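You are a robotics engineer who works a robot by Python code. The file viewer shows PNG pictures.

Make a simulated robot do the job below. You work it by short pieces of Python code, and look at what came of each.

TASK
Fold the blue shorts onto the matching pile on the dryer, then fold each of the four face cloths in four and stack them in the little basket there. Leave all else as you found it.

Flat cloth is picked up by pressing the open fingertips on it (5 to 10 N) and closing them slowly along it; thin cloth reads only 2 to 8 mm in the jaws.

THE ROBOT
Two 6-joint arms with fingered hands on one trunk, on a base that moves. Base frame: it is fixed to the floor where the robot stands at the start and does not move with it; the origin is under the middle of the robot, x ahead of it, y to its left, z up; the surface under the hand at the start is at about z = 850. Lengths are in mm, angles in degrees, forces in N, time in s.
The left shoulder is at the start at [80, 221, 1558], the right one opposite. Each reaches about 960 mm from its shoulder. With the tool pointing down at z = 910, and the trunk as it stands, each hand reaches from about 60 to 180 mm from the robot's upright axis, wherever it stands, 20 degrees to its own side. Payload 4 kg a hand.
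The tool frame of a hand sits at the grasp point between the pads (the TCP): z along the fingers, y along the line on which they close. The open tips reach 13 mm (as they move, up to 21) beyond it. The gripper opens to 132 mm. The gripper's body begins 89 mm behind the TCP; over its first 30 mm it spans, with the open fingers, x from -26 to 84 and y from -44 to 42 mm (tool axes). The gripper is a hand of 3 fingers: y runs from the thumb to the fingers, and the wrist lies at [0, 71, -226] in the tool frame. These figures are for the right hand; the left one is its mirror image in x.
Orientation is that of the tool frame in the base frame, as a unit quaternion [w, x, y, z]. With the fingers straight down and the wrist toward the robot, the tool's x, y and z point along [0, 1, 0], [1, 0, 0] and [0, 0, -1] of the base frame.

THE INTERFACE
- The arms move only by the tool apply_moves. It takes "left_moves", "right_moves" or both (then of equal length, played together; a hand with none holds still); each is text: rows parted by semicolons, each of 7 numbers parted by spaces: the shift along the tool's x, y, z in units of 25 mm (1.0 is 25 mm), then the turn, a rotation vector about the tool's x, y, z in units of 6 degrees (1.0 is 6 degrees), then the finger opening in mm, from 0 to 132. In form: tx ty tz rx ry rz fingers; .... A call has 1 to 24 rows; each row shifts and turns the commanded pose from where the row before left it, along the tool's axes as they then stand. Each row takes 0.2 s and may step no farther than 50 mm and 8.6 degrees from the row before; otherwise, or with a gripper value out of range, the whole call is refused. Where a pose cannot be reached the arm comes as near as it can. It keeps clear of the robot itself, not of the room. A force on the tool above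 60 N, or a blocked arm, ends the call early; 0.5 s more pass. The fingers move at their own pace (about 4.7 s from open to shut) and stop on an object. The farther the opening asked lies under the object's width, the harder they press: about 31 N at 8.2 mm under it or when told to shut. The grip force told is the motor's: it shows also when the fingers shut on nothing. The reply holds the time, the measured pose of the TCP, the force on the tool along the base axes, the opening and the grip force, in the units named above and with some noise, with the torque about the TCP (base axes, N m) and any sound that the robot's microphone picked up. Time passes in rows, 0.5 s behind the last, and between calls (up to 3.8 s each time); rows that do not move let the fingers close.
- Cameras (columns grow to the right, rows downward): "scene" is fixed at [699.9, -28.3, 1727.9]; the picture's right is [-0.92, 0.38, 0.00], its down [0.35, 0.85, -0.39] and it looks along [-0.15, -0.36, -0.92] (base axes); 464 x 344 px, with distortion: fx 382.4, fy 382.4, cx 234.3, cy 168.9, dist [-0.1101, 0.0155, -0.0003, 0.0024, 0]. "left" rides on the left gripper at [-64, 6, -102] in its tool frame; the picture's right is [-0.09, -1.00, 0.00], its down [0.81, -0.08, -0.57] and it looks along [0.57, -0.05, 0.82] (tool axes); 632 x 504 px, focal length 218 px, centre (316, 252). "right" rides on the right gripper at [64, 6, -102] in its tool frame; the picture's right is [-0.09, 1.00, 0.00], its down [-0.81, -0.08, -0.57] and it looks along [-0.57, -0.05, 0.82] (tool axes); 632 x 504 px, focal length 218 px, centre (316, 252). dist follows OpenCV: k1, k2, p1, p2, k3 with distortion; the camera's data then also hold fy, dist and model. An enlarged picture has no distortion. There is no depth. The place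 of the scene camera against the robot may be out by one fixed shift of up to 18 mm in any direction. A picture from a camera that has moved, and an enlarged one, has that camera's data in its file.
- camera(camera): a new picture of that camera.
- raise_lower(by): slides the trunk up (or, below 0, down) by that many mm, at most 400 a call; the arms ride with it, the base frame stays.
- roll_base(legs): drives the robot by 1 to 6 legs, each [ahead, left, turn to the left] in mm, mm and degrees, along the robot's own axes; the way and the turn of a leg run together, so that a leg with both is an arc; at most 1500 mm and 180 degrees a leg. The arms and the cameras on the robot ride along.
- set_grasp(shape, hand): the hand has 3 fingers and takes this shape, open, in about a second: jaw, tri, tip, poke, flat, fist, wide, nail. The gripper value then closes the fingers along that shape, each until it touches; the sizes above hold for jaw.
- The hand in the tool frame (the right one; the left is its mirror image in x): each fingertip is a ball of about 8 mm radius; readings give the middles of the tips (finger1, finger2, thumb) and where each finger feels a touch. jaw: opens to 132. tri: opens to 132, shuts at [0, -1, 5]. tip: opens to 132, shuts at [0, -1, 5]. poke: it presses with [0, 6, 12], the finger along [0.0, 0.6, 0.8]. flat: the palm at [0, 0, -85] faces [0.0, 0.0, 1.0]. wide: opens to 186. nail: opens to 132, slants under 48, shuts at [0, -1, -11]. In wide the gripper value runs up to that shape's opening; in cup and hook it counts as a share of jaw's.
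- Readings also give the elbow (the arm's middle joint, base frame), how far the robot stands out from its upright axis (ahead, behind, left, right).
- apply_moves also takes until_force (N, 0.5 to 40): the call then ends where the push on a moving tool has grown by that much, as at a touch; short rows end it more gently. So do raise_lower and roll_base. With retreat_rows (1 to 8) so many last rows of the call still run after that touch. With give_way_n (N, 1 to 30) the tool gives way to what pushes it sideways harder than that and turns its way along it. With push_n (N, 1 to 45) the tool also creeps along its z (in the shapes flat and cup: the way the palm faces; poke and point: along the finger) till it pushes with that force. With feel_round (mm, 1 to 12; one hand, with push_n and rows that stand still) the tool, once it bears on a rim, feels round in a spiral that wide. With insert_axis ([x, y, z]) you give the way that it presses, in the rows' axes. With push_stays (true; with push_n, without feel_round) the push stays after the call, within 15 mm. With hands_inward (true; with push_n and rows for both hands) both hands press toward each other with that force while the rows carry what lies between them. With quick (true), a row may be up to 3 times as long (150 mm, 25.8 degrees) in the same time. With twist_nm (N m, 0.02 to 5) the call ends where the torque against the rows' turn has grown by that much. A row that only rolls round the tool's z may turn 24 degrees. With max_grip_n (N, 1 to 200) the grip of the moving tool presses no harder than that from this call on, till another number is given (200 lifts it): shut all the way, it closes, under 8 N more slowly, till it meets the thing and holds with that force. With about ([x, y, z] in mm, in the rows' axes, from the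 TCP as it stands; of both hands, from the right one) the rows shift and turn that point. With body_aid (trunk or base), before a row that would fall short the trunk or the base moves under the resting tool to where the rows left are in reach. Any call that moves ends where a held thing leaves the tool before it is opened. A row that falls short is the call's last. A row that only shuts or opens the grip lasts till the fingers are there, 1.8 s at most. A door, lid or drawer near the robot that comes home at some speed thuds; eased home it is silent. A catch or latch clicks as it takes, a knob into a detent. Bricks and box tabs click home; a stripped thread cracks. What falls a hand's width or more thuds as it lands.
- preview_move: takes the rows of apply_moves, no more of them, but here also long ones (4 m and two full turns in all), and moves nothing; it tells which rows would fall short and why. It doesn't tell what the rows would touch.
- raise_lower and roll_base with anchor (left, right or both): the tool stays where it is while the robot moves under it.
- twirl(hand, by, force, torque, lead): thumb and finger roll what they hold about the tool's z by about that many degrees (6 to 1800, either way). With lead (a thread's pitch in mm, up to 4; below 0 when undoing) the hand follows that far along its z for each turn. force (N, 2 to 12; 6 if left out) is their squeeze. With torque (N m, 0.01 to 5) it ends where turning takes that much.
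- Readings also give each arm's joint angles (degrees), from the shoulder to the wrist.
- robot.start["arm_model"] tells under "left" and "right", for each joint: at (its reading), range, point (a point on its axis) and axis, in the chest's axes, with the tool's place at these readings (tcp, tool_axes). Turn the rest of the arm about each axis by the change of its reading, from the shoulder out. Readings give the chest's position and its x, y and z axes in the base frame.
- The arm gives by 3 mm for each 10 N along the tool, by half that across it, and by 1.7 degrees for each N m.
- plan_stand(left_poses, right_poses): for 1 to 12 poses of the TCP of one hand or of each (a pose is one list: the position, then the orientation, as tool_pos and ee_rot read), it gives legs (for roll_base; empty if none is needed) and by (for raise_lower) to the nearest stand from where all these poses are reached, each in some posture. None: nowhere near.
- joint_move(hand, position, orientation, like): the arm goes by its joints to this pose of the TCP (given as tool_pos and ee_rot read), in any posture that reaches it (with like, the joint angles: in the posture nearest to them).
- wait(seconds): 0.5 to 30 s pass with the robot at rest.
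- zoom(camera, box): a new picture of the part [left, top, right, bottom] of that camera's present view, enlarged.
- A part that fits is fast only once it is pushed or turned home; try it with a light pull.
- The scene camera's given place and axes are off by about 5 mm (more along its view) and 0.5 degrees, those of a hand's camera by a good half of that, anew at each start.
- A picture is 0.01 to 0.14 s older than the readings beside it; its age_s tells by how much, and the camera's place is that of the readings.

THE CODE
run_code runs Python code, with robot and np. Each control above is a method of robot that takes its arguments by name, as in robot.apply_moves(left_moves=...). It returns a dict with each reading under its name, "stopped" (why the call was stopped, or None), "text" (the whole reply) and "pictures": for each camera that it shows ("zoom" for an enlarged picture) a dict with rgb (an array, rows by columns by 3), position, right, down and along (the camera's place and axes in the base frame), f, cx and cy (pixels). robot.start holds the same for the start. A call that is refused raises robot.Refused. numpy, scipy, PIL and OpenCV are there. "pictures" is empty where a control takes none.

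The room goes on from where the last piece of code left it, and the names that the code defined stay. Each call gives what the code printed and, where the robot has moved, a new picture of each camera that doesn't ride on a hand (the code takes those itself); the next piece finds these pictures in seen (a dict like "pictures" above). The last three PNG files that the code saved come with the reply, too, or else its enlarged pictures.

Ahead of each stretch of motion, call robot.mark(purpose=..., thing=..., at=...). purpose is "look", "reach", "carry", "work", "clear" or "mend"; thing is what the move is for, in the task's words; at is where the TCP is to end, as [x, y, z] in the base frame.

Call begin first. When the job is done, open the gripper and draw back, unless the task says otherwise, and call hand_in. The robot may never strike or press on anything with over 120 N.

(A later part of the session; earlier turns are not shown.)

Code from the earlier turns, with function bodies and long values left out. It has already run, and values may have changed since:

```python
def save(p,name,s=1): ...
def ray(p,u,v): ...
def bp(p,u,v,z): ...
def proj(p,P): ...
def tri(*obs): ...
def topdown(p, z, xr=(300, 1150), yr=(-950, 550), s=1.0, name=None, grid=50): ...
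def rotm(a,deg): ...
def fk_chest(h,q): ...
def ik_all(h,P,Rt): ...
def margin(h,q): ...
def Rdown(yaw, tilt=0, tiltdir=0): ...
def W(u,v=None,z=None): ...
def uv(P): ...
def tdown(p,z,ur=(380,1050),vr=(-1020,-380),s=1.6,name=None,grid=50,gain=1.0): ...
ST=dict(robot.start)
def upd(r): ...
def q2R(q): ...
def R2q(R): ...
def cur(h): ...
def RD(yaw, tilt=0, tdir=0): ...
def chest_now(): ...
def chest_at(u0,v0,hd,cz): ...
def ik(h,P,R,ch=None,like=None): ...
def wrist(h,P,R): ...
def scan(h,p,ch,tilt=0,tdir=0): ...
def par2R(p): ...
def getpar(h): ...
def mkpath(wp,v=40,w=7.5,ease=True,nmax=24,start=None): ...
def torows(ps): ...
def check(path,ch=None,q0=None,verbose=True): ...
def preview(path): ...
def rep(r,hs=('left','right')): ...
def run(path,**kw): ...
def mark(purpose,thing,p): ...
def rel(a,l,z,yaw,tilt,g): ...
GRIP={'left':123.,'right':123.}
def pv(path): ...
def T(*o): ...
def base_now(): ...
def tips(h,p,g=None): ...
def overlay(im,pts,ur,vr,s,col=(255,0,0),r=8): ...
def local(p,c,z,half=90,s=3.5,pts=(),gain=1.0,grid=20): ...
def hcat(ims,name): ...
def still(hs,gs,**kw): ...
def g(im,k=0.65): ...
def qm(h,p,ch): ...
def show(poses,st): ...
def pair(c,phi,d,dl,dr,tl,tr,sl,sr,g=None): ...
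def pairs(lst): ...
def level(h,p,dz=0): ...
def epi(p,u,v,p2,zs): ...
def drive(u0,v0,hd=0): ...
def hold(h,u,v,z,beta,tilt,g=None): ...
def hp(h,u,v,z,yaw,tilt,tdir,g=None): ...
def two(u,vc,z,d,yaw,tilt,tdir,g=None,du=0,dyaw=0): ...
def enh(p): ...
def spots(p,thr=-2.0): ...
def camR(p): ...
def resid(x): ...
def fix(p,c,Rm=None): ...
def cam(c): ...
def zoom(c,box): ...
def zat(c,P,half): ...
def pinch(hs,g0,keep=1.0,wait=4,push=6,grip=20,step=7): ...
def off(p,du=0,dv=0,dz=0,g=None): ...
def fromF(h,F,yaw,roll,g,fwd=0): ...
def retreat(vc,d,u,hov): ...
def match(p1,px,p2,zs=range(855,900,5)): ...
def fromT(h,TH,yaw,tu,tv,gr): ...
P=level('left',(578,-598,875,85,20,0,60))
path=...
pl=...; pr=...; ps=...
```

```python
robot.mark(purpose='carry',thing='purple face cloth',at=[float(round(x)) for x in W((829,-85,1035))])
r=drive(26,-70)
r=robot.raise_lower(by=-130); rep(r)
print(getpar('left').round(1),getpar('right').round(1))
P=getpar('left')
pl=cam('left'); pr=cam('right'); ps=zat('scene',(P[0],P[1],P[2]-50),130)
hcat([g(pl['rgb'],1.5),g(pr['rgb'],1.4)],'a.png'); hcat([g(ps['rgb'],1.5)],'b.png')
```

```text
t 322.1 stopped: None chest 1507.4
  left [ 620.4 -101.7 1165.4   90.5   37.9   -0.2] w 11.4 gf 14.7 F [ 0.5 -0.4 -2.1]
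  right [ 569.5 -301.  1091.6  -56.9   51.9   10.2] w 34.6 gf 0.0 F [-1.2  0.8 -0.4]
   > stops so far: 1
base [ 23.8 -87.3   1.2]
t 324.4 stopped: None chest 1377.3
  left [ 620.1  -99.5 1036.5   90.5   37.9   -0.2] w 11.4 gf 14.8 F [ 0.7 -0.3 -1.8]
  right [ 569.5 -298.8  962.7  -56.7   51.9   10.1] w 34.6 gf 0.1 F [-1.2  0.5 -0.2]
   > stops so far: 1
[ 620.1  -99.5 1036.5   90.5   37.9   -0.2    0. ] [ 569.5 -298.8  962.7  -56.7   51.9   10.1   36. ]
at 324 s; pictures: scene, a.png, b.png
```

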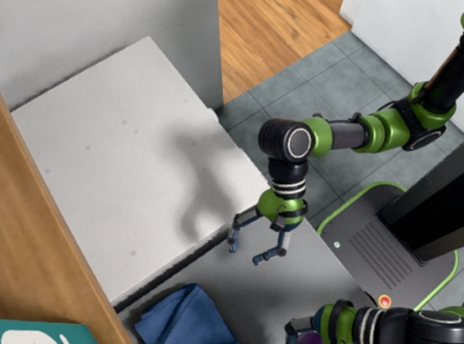

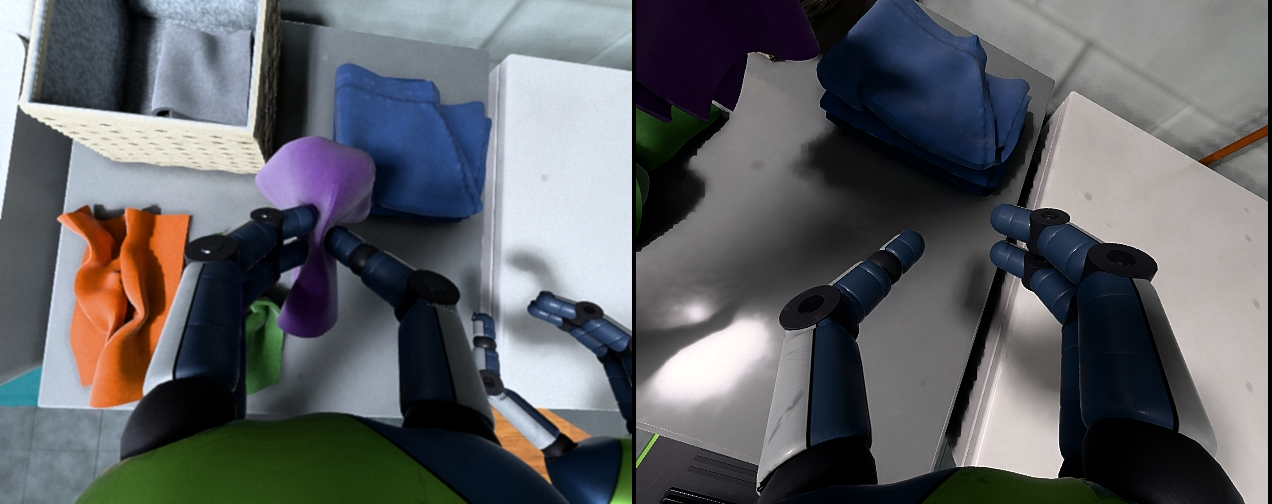

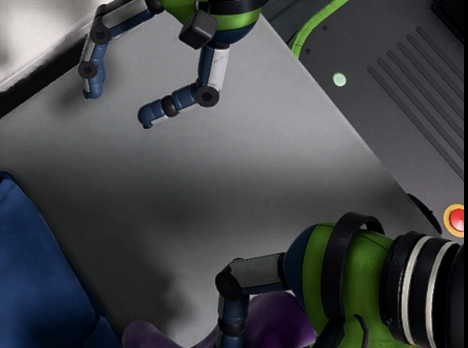

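```python
path=mkpath({'left':[(720,-104,1042,90,34,-10,0),(815,-98,1038,90,30,-18,0),(828,-78,1026,90,29,-21,0),(826,-50,1003,90,28,-24,0),(825,-14,976,90,27,-27,0)]},v=18,w=6)
check(path)
if pv(path):
    mark('carry','purple face cloth',(827,89,898)); r=run(path)
    pl=cam('left'); pr=zat('right',(825,-30,950),150)
    hcat([g(pl['rgb'],1.5),g(pr['rgb'],1.6)],'a.png')
```

```text
left 19 rows, max [17.7  2.3] margins [32, 34, 34, 35, 35, 36, 37, 38, 39, 40, 41, 42, 42, 41, 41, 40, 39, 38, 38] jump 7 end q [ -0.  45.   0.  48.  70. -76.  71.]
preview: every row is in reach
t 329.6 stopped: None chest 1377.3
  left [825.1 -13.9 975.4  90.   26.9 -26.9] w 11.0 gf 15.1 F [-0.2 -1.3 -0.6]
   > left joints allow a turn about the tool's z of: [270.0, -80.0]
   > stops so far: 1
at 330 s; pictures: scene, a.png
```

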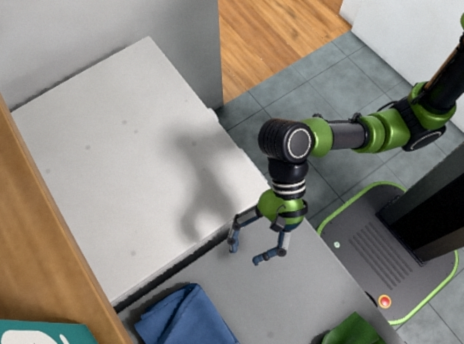

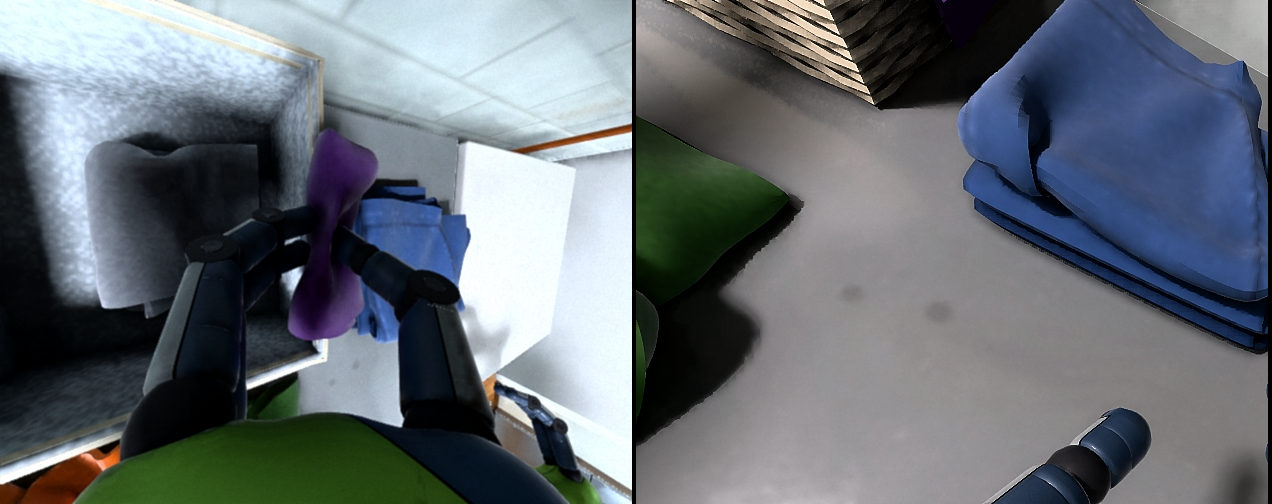

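```python
path=mkpath({'left':[(825,18,943,90,27,-27,0),(825,42,924,90,27,-25,0),(826,70,909,90,27,-19,0),(827,88,901,90,27,-12,0)]},v=13,w=5)
check(path)
if pv(path):
    r=run(path)
    pl=cam('left'); hcat([g(pl['rgb'],1.6)],'a.png')
```

```text
left 12 rows, max [12.5  3.4] margins [38, 38, 38, 38, 36, 35, 33, 33, 33, 35, 37, 38] jump 4 end q [  5.  46.   0.  40.  57. -74.  63.]
preview: every row is in reach
t 332.4 stopped: None chest 1377.3
  left [827.3  88.1 901.1  90.   27.1 -12.3] w 11.0 gf 14.8 F [ 1.3 -0.9  0.2]
   > left joints allow a turn about the tool's z of: [30.0, -80.0]
   > stops so far: 1
at 332 s; pictures: scene, a.png
```

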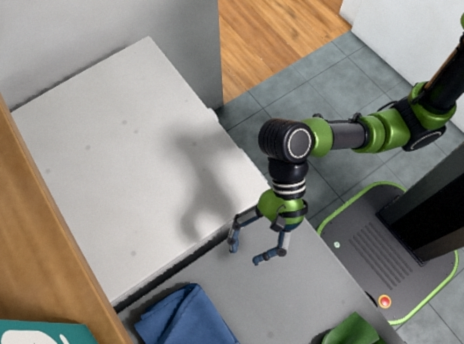

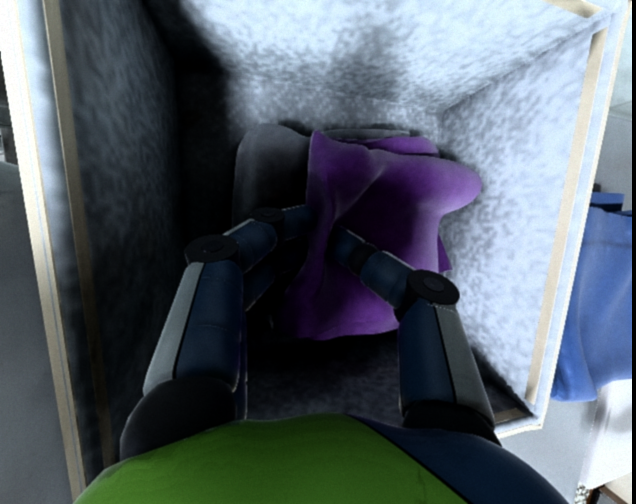

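```python
pz=zoom('left',(200,90,520,350)); hcat([g(pz['rgb'],1.8)],'a.png')
hcat([tdown(pl,885,(720,950),(-50,180),2.8,grid=20,gain=1.8)],'b.png')
```

```text
at 333 s; pictures: a.png, b.png
```

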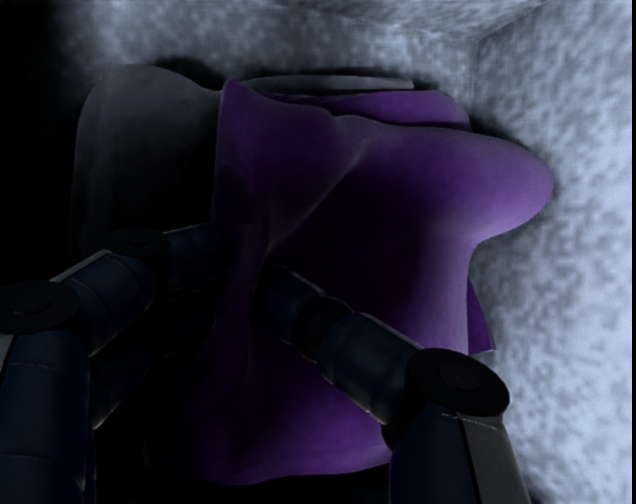

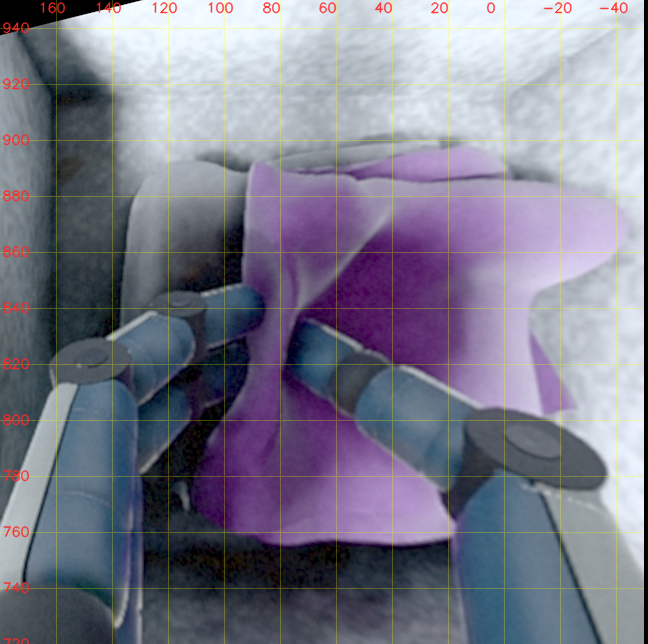

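```python
path=mkpath({'left':[(828,102,898,90,27,-2,0)]},v=6,w=4); check(path)
r=run(path)
pz=zoom('left',(200,90,520,350)); im1=g(pz['rgb'],1.8)
hcat([im1],'a.png')
```

```text
left 5 rows, max [4.5 3.2] margins [38, 40, 41, 42, 42] jump 4 end q [  3.  44.   0.  46.  46. -73.  69.]
t 334.0 stopped: None chest 1377.3
  left [828.1 102.  898.3  89.9  27.   -1.9] w 11.4 gf 14.9 F [ 0.  -1.7  0.9]
   > left joints allow a turn about the tool's z of: [50.0, -80.0]
   > stops so far: 1
at 334 s; pictures: scene, a.png
```

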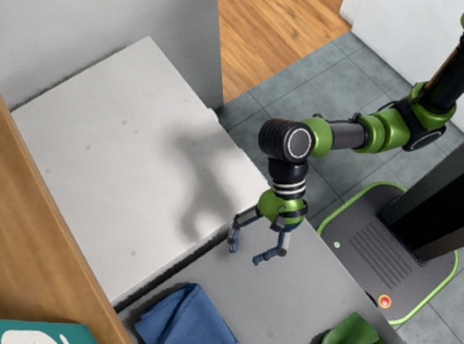

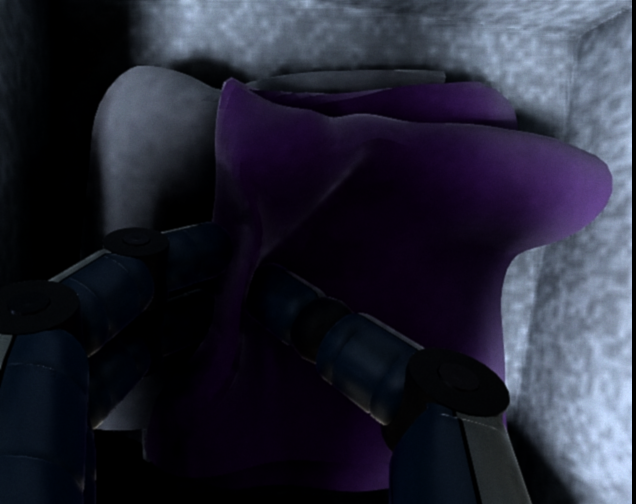

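```python
path=mkpath({'left':[(826,113,912,90,27,8,26),(820,116,930,90,27,10,26),(808,106,965,90,28,6,28),(772,70,1015,90,28,0,32)]},v=14,w=5); check(path)
if pv(path):
    mark('clear','purple face cloth',path['left'][-1])
    still(('left',),[25,25,25,25]); r=run(path)
    pl=cam('left'); pz=zat('left',(830,66,890),120); hcat([g(pl['rgb'],1.5),g(pz['rgb'],1.6)],'a.png')
    hcat([tdown(pz,885,(720,950),(-50,180),2.8,grid=20,gain=1.8)],'b.png')
```

```text
left 14 rows, max [13.   4.5] margins [42, 42, 41, 39, 37, 35, 33, 32, 30, 28, 27, 26, 25, 25] jump 5 end q [ -1.  35.   0.  82.  40. -89.  89.]
preview: every row is in reach
t 336.0 stopped: None chest 1377.3
  left [828.  102.2 898.4  89.9  27.   -1.8] w 24.6 gf 0.1 F [0.1 0.2 1.4]
   > left_mean force: [-0.06, 0.15, 1.03]
   > right_mean force: [-1.5, 0.21, -0.07]
   > left joints allow a turn about the tool's z of: [50.0, -80.0]
   > stops so far: 1
t 339.3 stopped: None chest 1377.3
  left [ 771.7   70.7 1014.1   90.4   27.9    0.5] w 30.8 gf 0.0 F [ 0.6 -0.1 -1.3]
   > left joints allow a turn about the tool's z of: [50.0, -70.0]
   > stops so far: 1
at 339 s; pictures: scene, a.png, b.png
```

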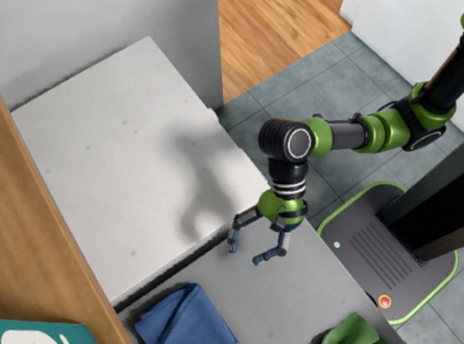

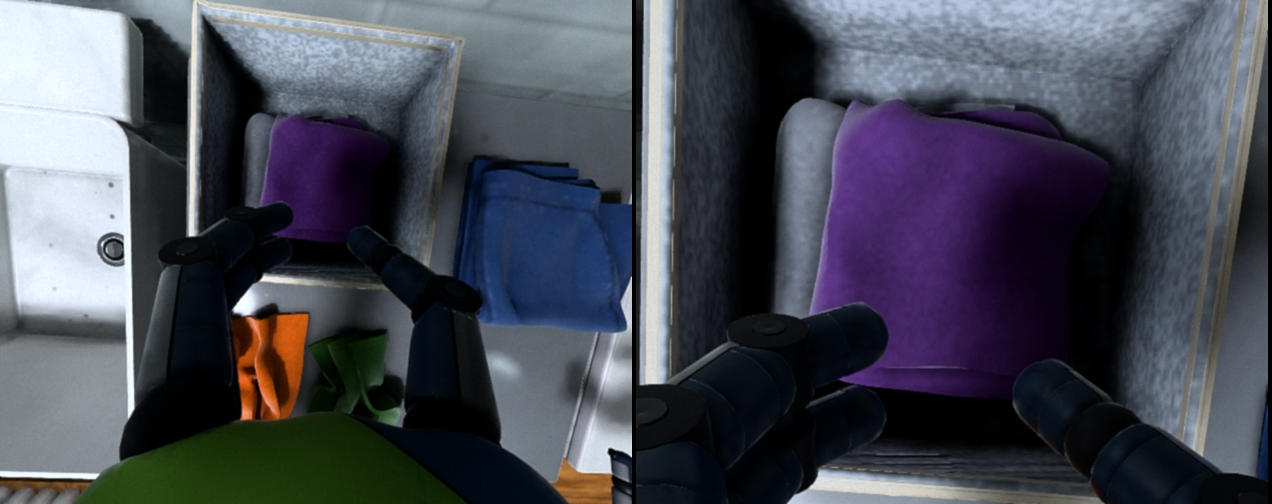

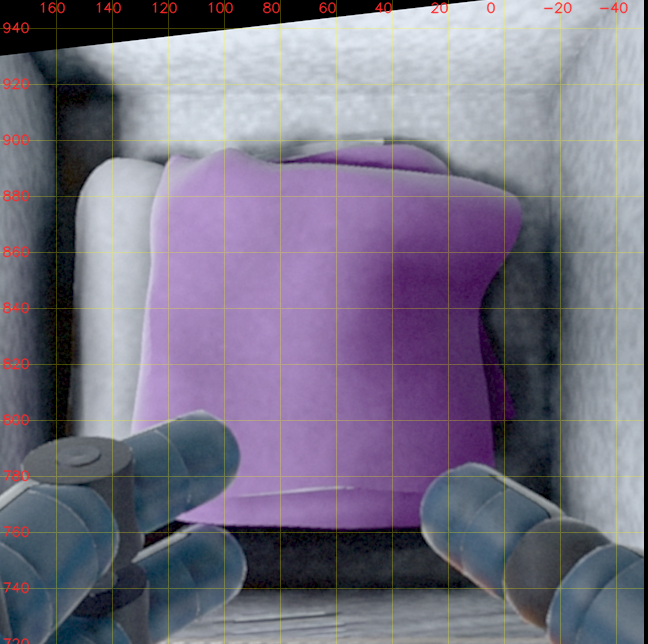

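```python
p1=zat('left',(580,5,860),120)
path=mkpath({'left':[(715,55,1015,90,24,0,36),(650,50,985,90,18,0,36)],'right':[(595,-210,965,-75,35,10,36),(620,-120,960,-90,20,8,36)]},v=24,w=7); check(path)
if pv(path):
    mark('reach','far corners of the green face cloth',path['right'][-1]); r=run(path)
    pl=zat('left',(560,5,860),150); pr=zat('right',(570,0,860),130); hcat([g(pl['rgb'],1.5),g(pr['rgb'],1.5)],'a.png')
    hcat([tdown(pl,858,(410,690),(-110,130),2.5,grid=20,gain=1.6),tdown(pr,858,(410,690),(-110,130),2.5,grid=20,gain=1.6)],'b.png')
    hcat([g(p1['rgb'],1.5),g(cam('left')['rgb'],1.4)],'c.png')
```

```text
left 10 rows, max [18.5  1.5] margins [25, 24, 22, 20, 19, 17, 16, 15, 14, 14] jump 3 end q [  -3.   22.    0.  101.   40. -100.  101.]
right 10 rows, max [22.7  6.5] margins [15, 15, 16, 18, 19, 21, 22, 24, 25, 26] jump 9 end q [-10.  14.   0. 105.  43. -89. 105.]
preview: every row is in reach
t 341.8 stopped: None chest 1377.3
  left [650.4  50.6 984.7  89.8  18.3  -0.3] w 33.8 gf 0.0 F [ 0.3 -0.7 -1. ]
  right [ 619.3 -119.7  959.9  -89.9   19.9    8.2] w 34.6 gf 0.0 F [-0.3  0.1 -0.2]
   > left joints allow a turn about the tool's z of: [20.0, -70.0]
   > right joints allow a turn about the tool's z of: [60.0, -40.0]
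   > stops so far: 1
at 342 s; pictures: scene, a.png, b.png, c.png
```

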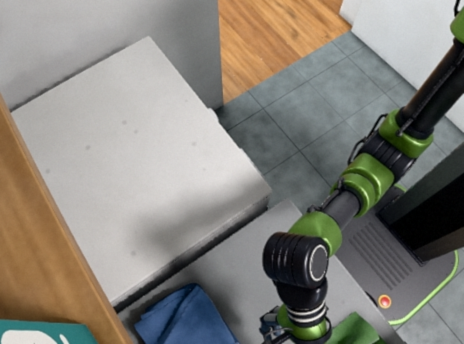

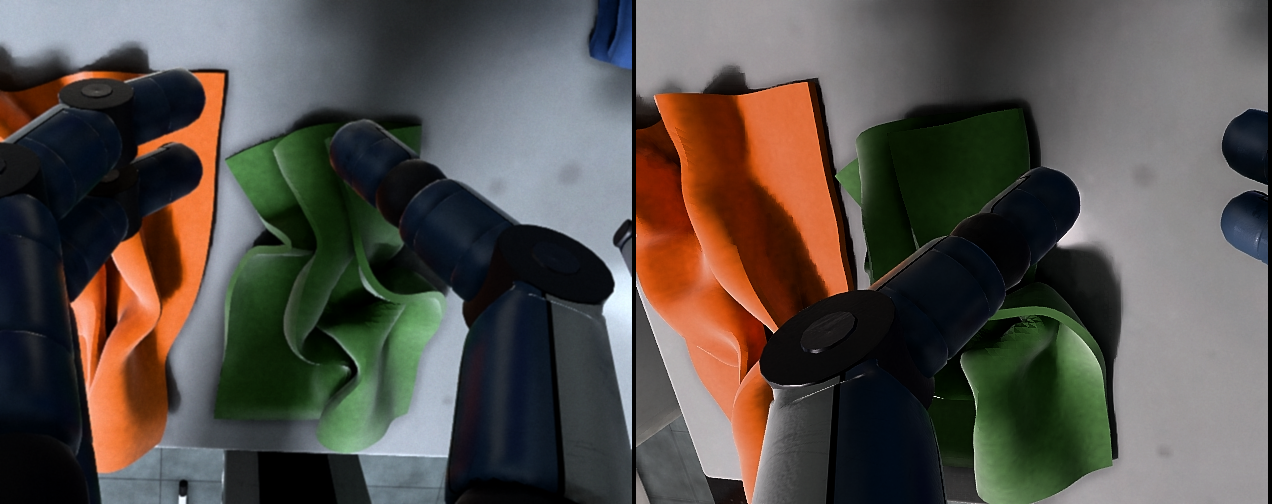

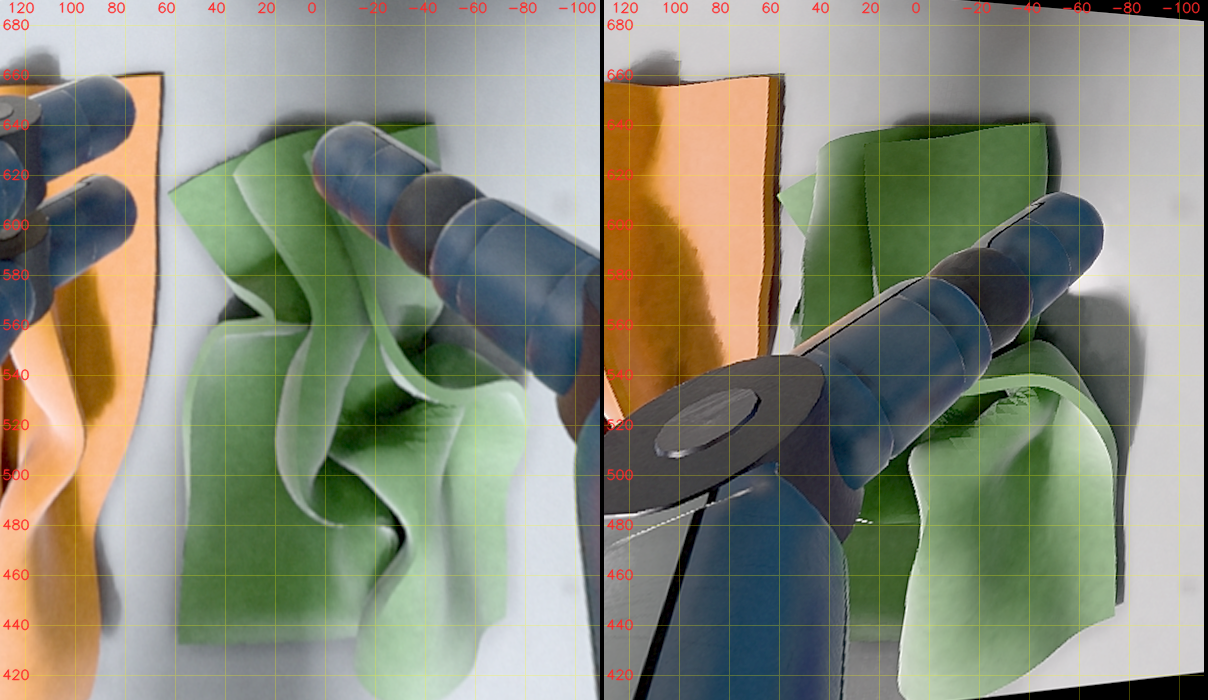

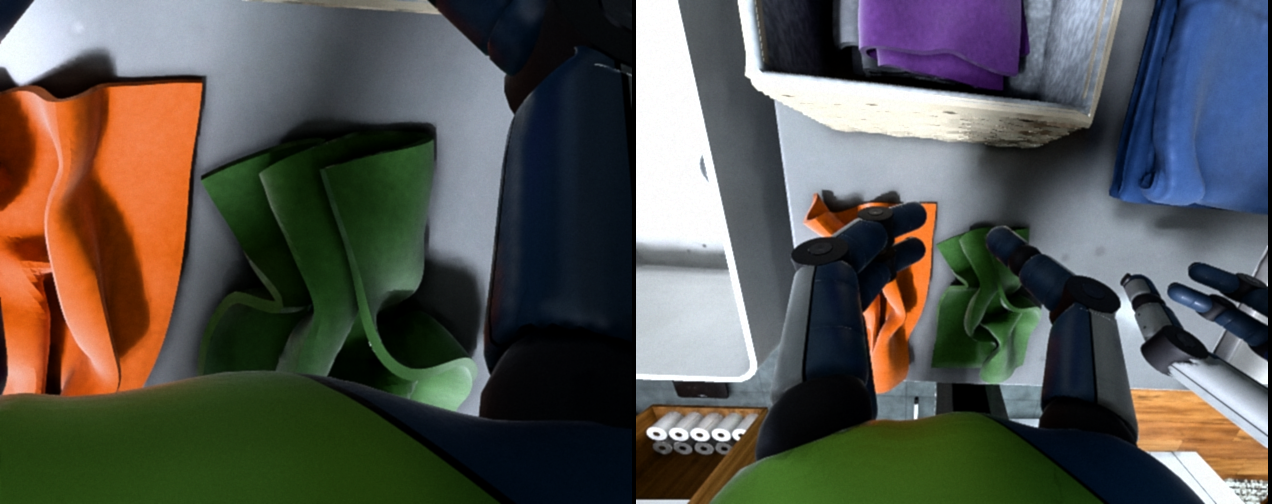

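```python
pl2=zat('left',(605,10,868),60); pr2=zat('right',(610,5,868),55)
hcat([g(pl2['rgb'],1.8),g(pr2['rgb'],1.8)],'a.png')
print('corner',T((p1,321,169),(pr,890-636,131)))
print('fold far',T((p1,436,139),(pr,1022-636,108)))
print('pleat',T((p1,260,173),(pr,860-636,133)))
print('FL',T((p1,202,179),(pl,225,159),(pr,836-636,176)))
print('NR',T((pl,405,412),(pr,1112-636,458)))
print(uv(p1['position']),uv(pl['position']),uv(pr['position']))
hcat([g(p1['rgb'],2.0)],'b.png')
```

```text
corner (array([633.4,  11.1, 876. ]), [1.2, 1.2])
fold far (array([640.5, -46.1, 857.9]), [0.3, 0.3])
pleat (array([629.7,  35.4, 869. ]), [5.0, 5.0])
FL (array([611.8,  62.5, 855.2]), [0.4, 0.5, 0.3])
NR (array([441.9, -72.7, 853.2]), [1.7, 1.7])
[ 780.74051598   78.46469534 1138.42396709] [ 680.15505115   59.42457924 1105.7626289 ] [ 646.33637841 -137.83976713 1072.15680922]
at 342 s; pictures: a.png, b.png
```

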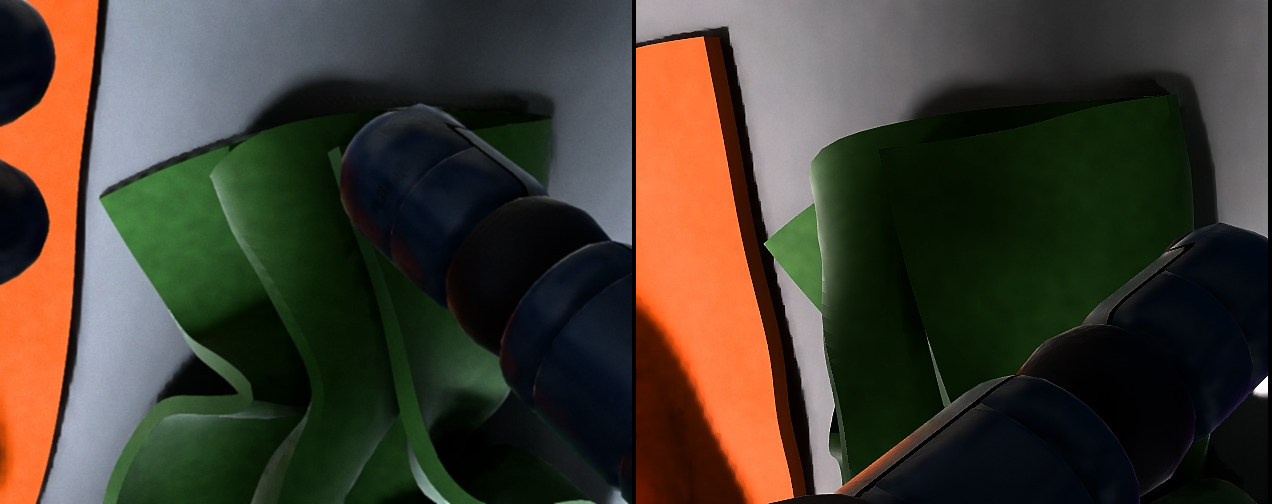

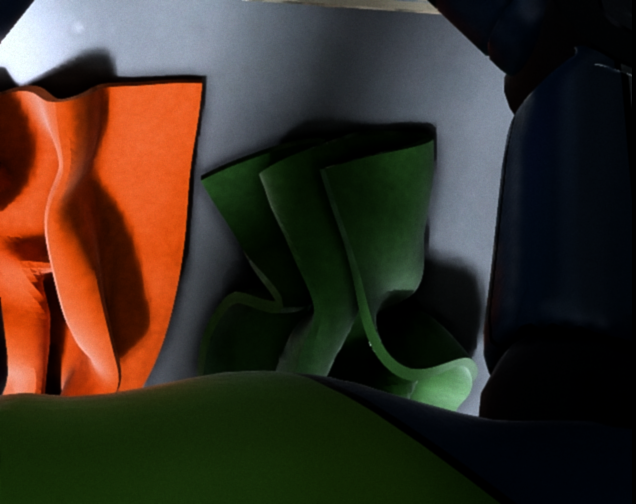

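```python
def curve3(pa,A_,pb,B_,n=6):
    A_=np.array(A_,float);B_=np.array(B_,float)
    def samp(C,k):
        s=np.r_[0,np.cumsum(np.linalg.norm(np.diff(C,axis=0),axis=1))]; t=np.linspace(0,s[-1],k); return np.c_[np.interp(t,s,C[:,0]),np.interp(t,s,C[:,1])]
    Bs=samp(B_,150); out=[]
    for a in samp(A_,n):
        best=min(((T((pa,*a),(pb,*b))) for b in Bs),key=lambda x:max(x[1])); out.append(best); print(best)
    return out
def eq(im):
    l=im.astype(float); l=l/np.percentile(l,97); return (255*np.clip(l,0,1)**0.5).astype(np.uint8)
pr3=zat('right',(612,10,872),36); pl3=zat('left',(605,10,872),42)
hcat([eq(pl3['rgb']),eq(pr3['rgb'])],'a.png')
print('flap edge'); _=curve3(pr2,[(244,150),(265,225),(293,335),(308,398)],pl2,[(330,150),(345,225),(368,275),(385,340),(402,420),(425,480)])
print('pleat apex'); _=curve3(pr2,[(176,160),(182,280),(200,400)],pl2,[(210,178),(225,225),(270,290),(305,350),(312,400)],4)
```

```text
flap edge
(array([632.9,  11.9, 876. ]), [0.6, 0.6])
(array([623.5,   9.4, 877.9]), [0.0, 0.0])
(array([613.8,   5.9, 881.3]), [0.1, 0.1])
(array([604.5,   1.1, 886.8]), [0.0, 0.0])
(array([595. ,  -2.2, 890.4]), [0.1, 0.1])
(array([585.6,  -5.1, 893.5]), [0.0, 0.0])
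pleat apex
(array([626.8,  36.7, 867.8]), [4.9, 4.9])
(array([614.7,  34.5, 872. ]), [0.1, 0.1])
(array([600.7,  22.4, 888.5]), [0.0, 0.0])
(array([587. ,  14.8, 898.6]), [0.0, 0.0])
at 342 s; pictures: a.png
```

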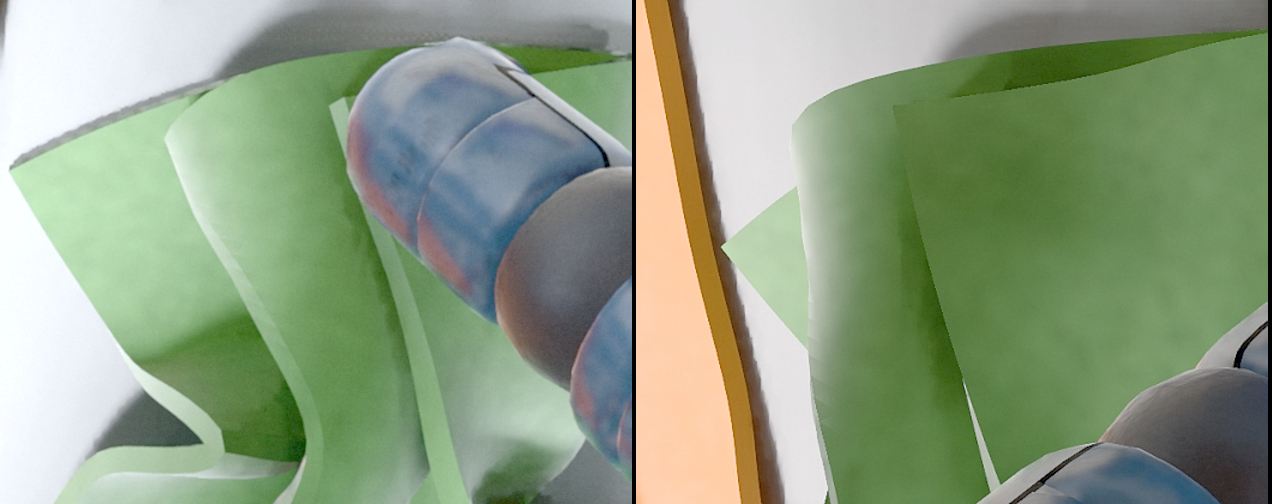

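```python
B=fromT('right',(612,19.5,869),-82,4,-18,36); print(B.round(1),[uv(t).round() for t in tips('right',B)])
path=mkpath({'right':[(618,-45,940,-85,12,-8,36),off(B,0,2,28),tuple(B)],'left':[(642,135,980,90,18,0,36),(632,172,972,90,18,0,36),(630,176,970,90,18,0,36)]},v=20,w=6.5); check(path)
if pv(path):
    mark('reach','far right corner of the green face cloth',B); r=run(path)
    pl=zat('left',(612,10,870),70); pr=zat('right',(612,0,872),60); hcat([eq(pl['rgb']),eq(pr['rgb'])],'a.png')
```

```text
[615.1  -3.7 881.  -82.    4.  -18.   36. ] [array([631., -28., 885.]), array([607., -31., 884.]), array([612.,  20., 869.])]
right 11 rows, max [18.4  5.1] margins [25, 25, 23, 22, 21, 20, 19, 19, 21, 23, 24] jump 8 end q [-30.  34.   0.  67.  19. -91. 115.]
left 11 rows, max [18.4  0.1] margins [14, 13, 12, 10, 9, 8, 8, 7, 7, 6, 6] jump 2 end q [  12.   20.    0.  102.   46. -108.   90.]
preview: every row is in reach
t 345.2 stopped: None chest 1377.2
  right [615.6  -2.7 881.4 -82.1   4.  -17.9] w 34.8 gf 0.1 F [-0.1  1.   2. ]
  left [630.3 175.5 969.8  89.9  17.8  -0.1] w 33.8 gf 0.0 F [ 0.4  0.2 -0.6]
   > left joints allow a turn about the tool's z of: [10.0, -80.0]
   > right joints allow a turn about the tool's z of: [50.0, -70.0]
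   > stops so far: 1
at 345 s; pictures: scene, a.png
```

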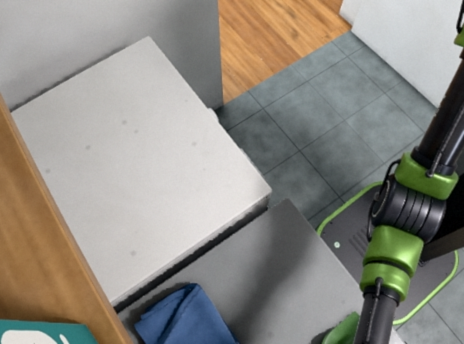

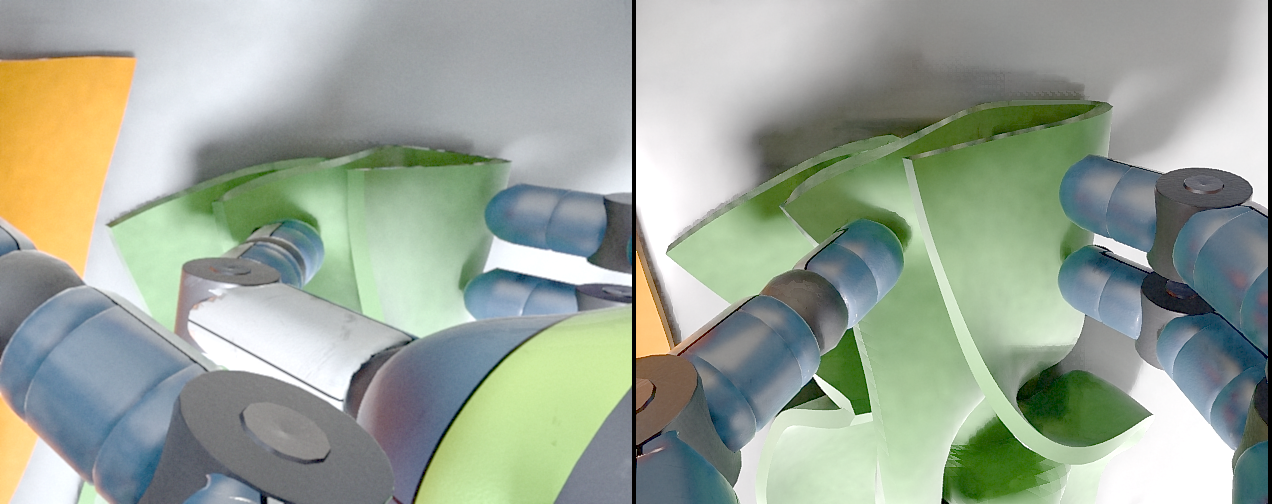

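```python
print('tip',T((pl,349,169),(pr,906-636,160)))
_=curve3(pl,[(349,169),(353,230),(360,300)],pr,[(270,160),(280,210),(298,265),(320,325),(350,390)],4)
print('layer under',T((pl,380,146),(pr,983-636,102)),T((pl,213,203),(pr,781-636,208)))
print([uv(t).round(1) for t in tips('right',getpar('right'),34.8)])
```

```text
tip (array([636.1,  11. , 872.8]), [0.1, 0.1])
(array([636.1,  11. , 872.8]), [0.1, 0.1])
(array([625.2,   9.6, 876.5]), [0.0, 0.0])
(array([614. ,   6.6, 878.5]), [0.1, 0.1])
(array([602.5,   3.1, 880.4]), [0.1, 0.1])
layer under (array([641.3, -14. , 850. ]), [0.3, 0.3]) (array([622.1,  37.1, 859.4]), [0.1, 0.1])
[array([631. , -26.5, 884.9]), array([607.2, -29.9, 884.3]), array([612.6,  19.9, 869.6])]
at 345 s; pictures: none, as the robot has not moved
```

```python
rows=[];prev=35
for x in (30,24,18,12,6,0):
    rows.append('0 %.4f 0 0 0 0 %.1f'%((prev-max(x,6))/2/25,x)); prev=max(x,6)
rows+=['0 0 0 0 0 0 0']*3
r=robot.apply_moves(right_moves='; '.join(rows),max_grip_n=20); GRIP['right']=0.; rep(r,('right',)); print(ST['right_fingertips'])
pl=zat('left',(612,0,870),70); pr=zat('right',(615,-10,875),60); hcat([eq(pl['rgb']),eq(pr['rgb'])],'a.png')
```

```text
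t 347.5 stopped: None chest 1377.2
  right [617.6 -17.  885.  -82.1   3.9 -17.9] w 9.6 gf 20.3 F [-0.5  0.9 -0.1]
   > left_mean force: [0.25, 0.28, -0.46]
   > right_mean force: [-0.68, 0.95, -0.06]
   > right joints allow a turn about the tool's z of: [60.0, -50.0]
   > stops so far: 1
[[12.9, 8.8, 2.8], [-12.5, 8.4, 4.0], [-0.8, -9.2, 1.8]]
at 348 s; pictures: scene, a.png
```

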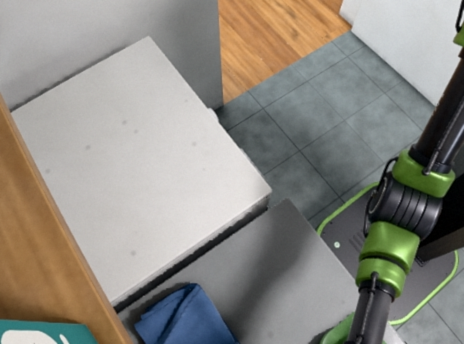

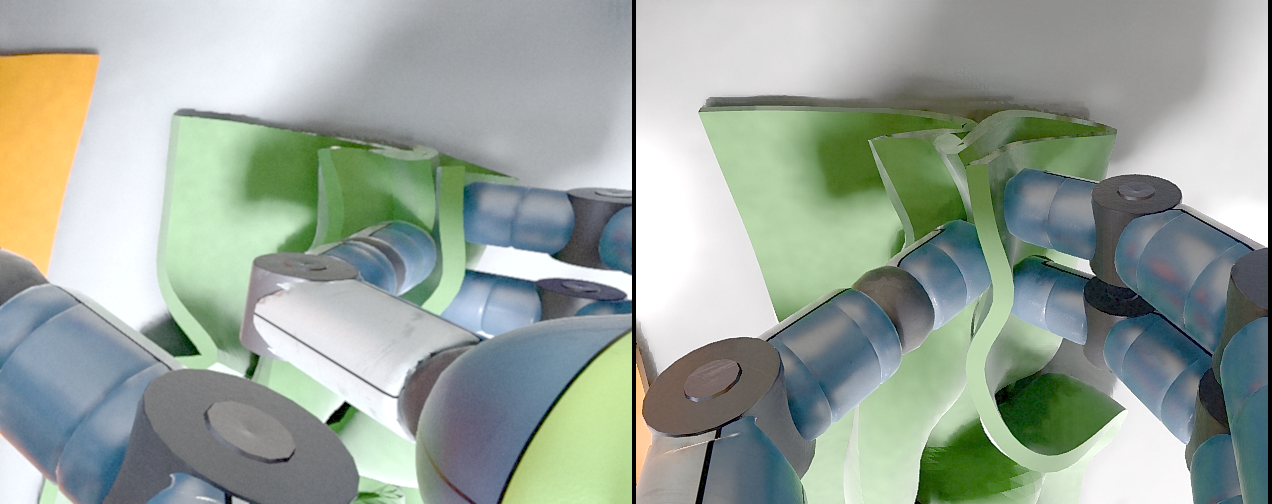

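```python
path=mkpath({'right':[(617,-35,900,-84,5,-10,0),(615,-90,908,-88,6,5,0),(614,-150,905,-90,6,16,0)],
             'left':[(630,160,966,90,17,0,36),(626,110,950,90,14,0,36),(620,45,935,90,11,0,36)]},v=16,w=6); check(path)
if pv(path):
    mark('work','green face cloth',path['right'][-1]); r=run(path)
    pl=zat('left',(590,-20,860),120); pr=zat('right',(590,-70,865),130); hcat([eq(pl['rgb']),eq(pr['rgb'])],'a.png')
    hcat([tdown(pl,855,(480,690),(-170,110),2.5,grid=20,gain=1.6)],'b.png')
```

```text
right 12 rows, max [14.4  5.1] margins [22, 21, 22, 22, 22, 22, 22, 22, 22, 21, 21, 21] jump 5 end q [ -1.  17.   0.  91.  56. -94. 102.]
left 12 rows, max [14.4  0.8] margins [6, 7, 7, 8, 9, 10, 10, 11, 12, 13, 14, 14] jump 2 end q [  -4.   19.    0.   98.   40. -101.  102.]
preview: every row is in reach
t 350.8 stopped: None chest 1377.3
  right [ 614.1 -150.6  905.7  -90.     6.2   15.8] w 6.8 gf 20.0 F [-0.2  0.   0.1]
  left [619.7  43.9 935.6  89.9  10.9  -0.1] w 33.8 gf 0.1 F [ 0.4  0.5 -0.9]
   > left joints allow a turn about the tool's z of: [20.0, -70.0]
   > right joints allow a turn about the tool's z of: [60.0, -30.0]
   > stops so far: 1
at 351 s; pictures: scene, a.png, b.png
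```

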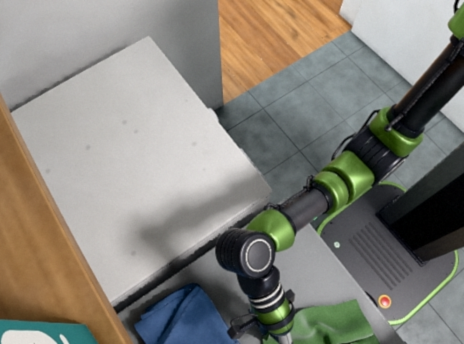

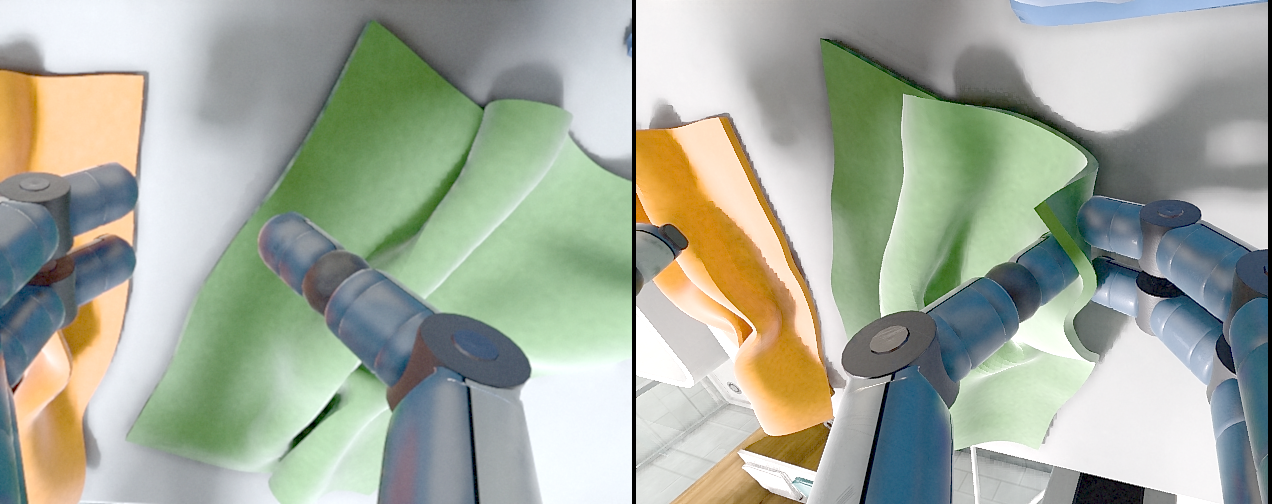

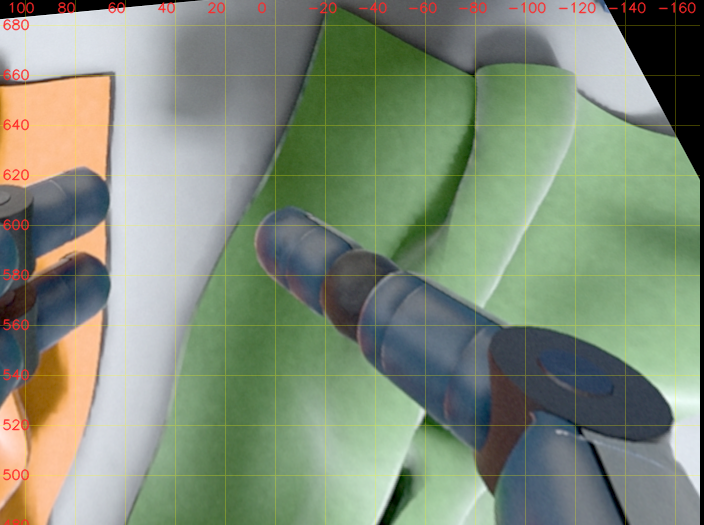

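```python
print('FL',T((pl,374,21),(pr,822-636,39)))
print('ridge left',T((pl,486,102),(pr,903-636,95)))
C=T((pl,374,21),(pr,822-636,39))[0]
P=fromF('left',(663.5,-21.5,866),67,0,32,4); print(P.round(1),[uv(t).round() for t in tips('left',P)])
pl2=zat('left',(655,-45,855),70)
hcat([local(pl2,(650,-50),854,70,4,pts=tips('left',P),gain=1.8),local(pr,(650,-50),854,70,4,pts=tips('left',P),gain=1.8)],'a.png')
path=mkpath({'left':[(645,-22,912,74,9,0,32),off(P,-1,1,16),tuple(P)]},v=18,w=6); check(path); pv(path)
Rr=par2R(P); print('cam',uv(W(P[:3])+Rr@np.array([-64,6,-102])))
```

```text
FL (array([687.8, -23.4, 855.5]), [0.2, 0.2])
ridge left (array([663.3, -69.7, 869.8]), [0.7, 0.7])
[653.8 -43.6 870.3  67.    4.    0.   32. ] [array([652., -17., 865.]), array([675., -26., 867.]), array([645., -66., 866.])]
left 10 rows, max [15.4  4.6] margins [14, 13, 13, 13, 12, 12, 11, 11, 13, 13] jump 7 end q [ -13.   33.    0.   66.   39. -101.   84.]
preview: every row is in reach
cam [707.78883261 -63.07587959 976.35825996]
at 351 s; pictures: scene, a.png
```

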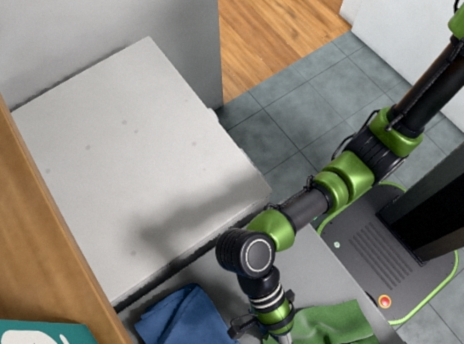

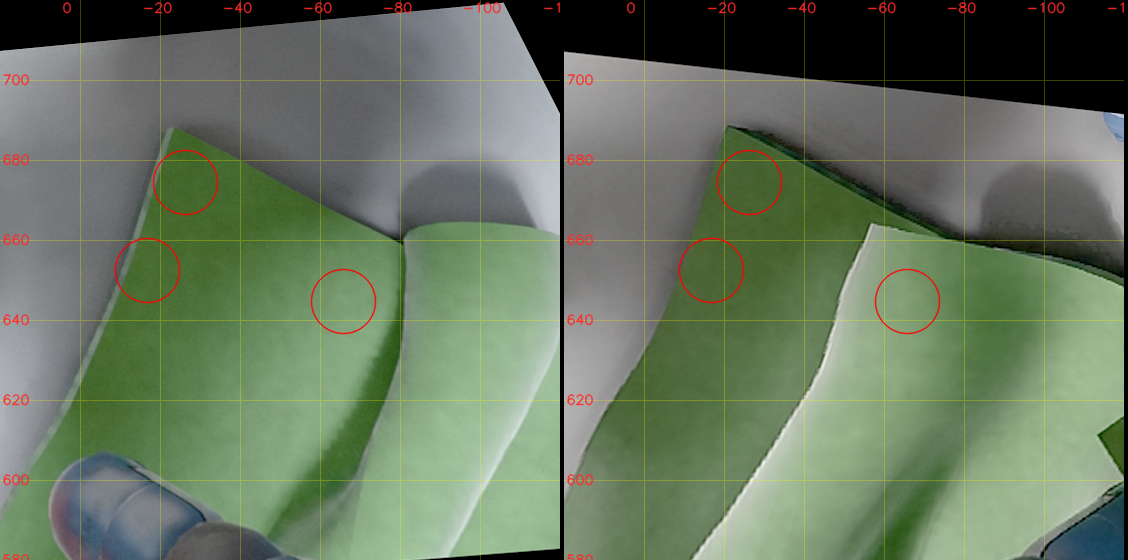

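```python
P=fromF('left',(663,-22,867),72,20,34,6); print(P.round(1),[uv(t).round() for t in tips('left',P)])
print('cam',uv(W(P[:3])+par2R(P)@np.array([-64,6,-102])))
path=mkpath({'left':[(645,-18,915,78,7,-10,34),off(P,-1,1,16),tuple(P)]},v=18,w=6); check(path)
if pv(path):
    mark('reach','far left corner of the green face cloth',P); r=run(path)
    pl2=zat('left',(655,-35,858),55); pr2=zat('right',(655,-35,858),55); hcat([eq(pl2['rgb']),eq(pr2['rgb'])],'a.png')
```

```text
[655.3 -42.8 879.5  72.   -0.2 -19.   34. ] [array([652., -18., 866.]), array([674., -26., 868.]), array([648., -67., 883.])]
cam [718.34624922 -22.93607645 980.32217991]
left 10 rows, max [15.4  5.1] margins [14, 14, 14, 14, 14, 14, 13, 13, 14, 14] jump 8 end q [  -6.   33.    0.   61.   59. -100.   82.]
preview: every row is in reach
t 353.4 stopped: None chest 1377.3
  left [656.  -41.1 879.3  72.   -0.  -19. ] w 32.6 gf 0.1 F [-0.8  0.7 -0.6]
   > left joints allow a turn about the tool's z of: [30.0, -80.0]
   > stops so far: 1
at 353 s; pictures: scene, a.png
```

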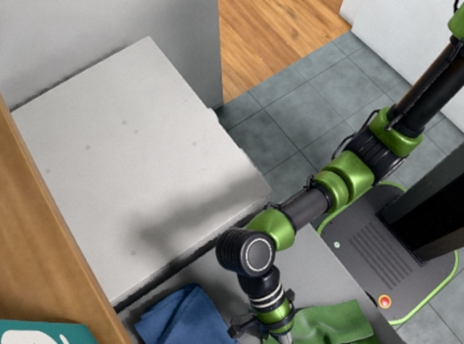

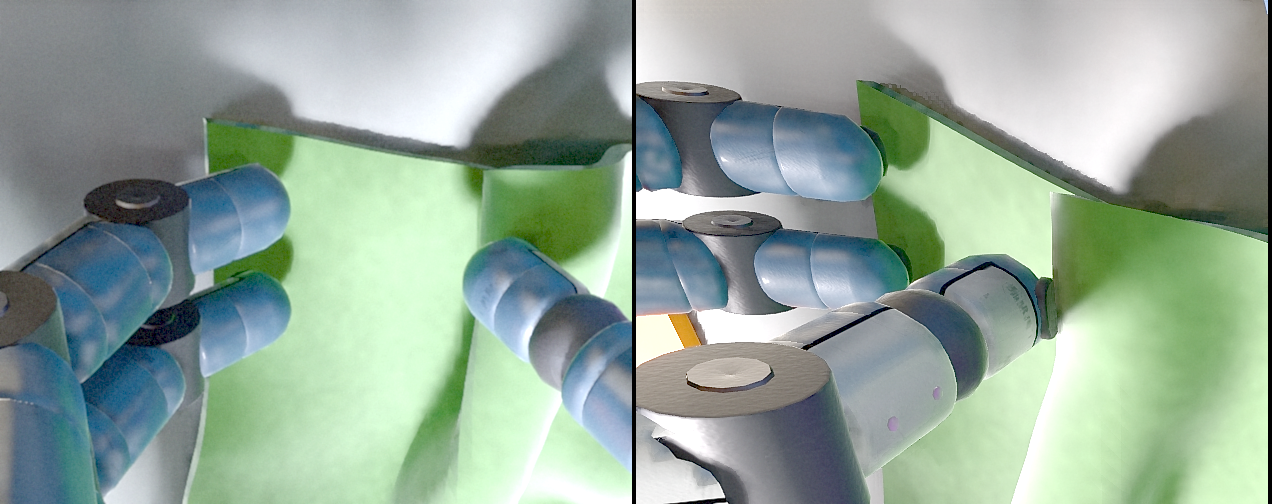

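```python
p0=getpar('left'); t=tips('left',p0,34); F0=uv((t[0]+t[1])/2); print(F0)
L=[p0]*5
for k,(du,dv,yw,ro) in enumerate([(-1,3,72,20),(-3,10,73,20),(-6,19,74.5,19),(-9,29,76,17),(-12,39,77.5,13),(-14,47,79,9),(-15,51,80,6),(-15,51,80,6)]):
    L.append(fromF('left',F0+[du,dv,0],yw,ro,34,6-k*0.45))
path={'left':np.array(L)}; check(path)
mark('work','far left corner of the green face cloth',L[-1]); r=run(path,push_n=4)
print([uv(t).round(1) for t in tips('left',getpar('left'),33)])
pl2=zat('left',(635,0,858),70); pr2=zat('right',(635,-20,858),80); hcat([eq(pl2['rgb']),eq(pr2['rgb'])],'a.png')
```

```text
[663.68732532 -20.26008531 866.83072428]
left 12 rows, max [9.8 4.1] margins [14, 14, 14, 14, 14, 14, 14, 14, 14, 15, 15, 15] jump 4 end q [  -5.   28.    0.   73.   46. -100.   92.]
t 356.1 stopped: None chest 1377.3
  left [644.4   2.2 869.3  79.8   2.1  -5.8] w 31.8 gf 0.1 F [-0.8 -1.7  6.7]
   > left joints allow a turn about the tool's z of: [30.0, -80.0]
   > stops so far: 1
[array([637.2,  27.8, 861.4]), array([660.8,  23.6, 862.7]), array([640.2, -22.2, 867.6])]
at 356 s; pictures: scene, a.png
```

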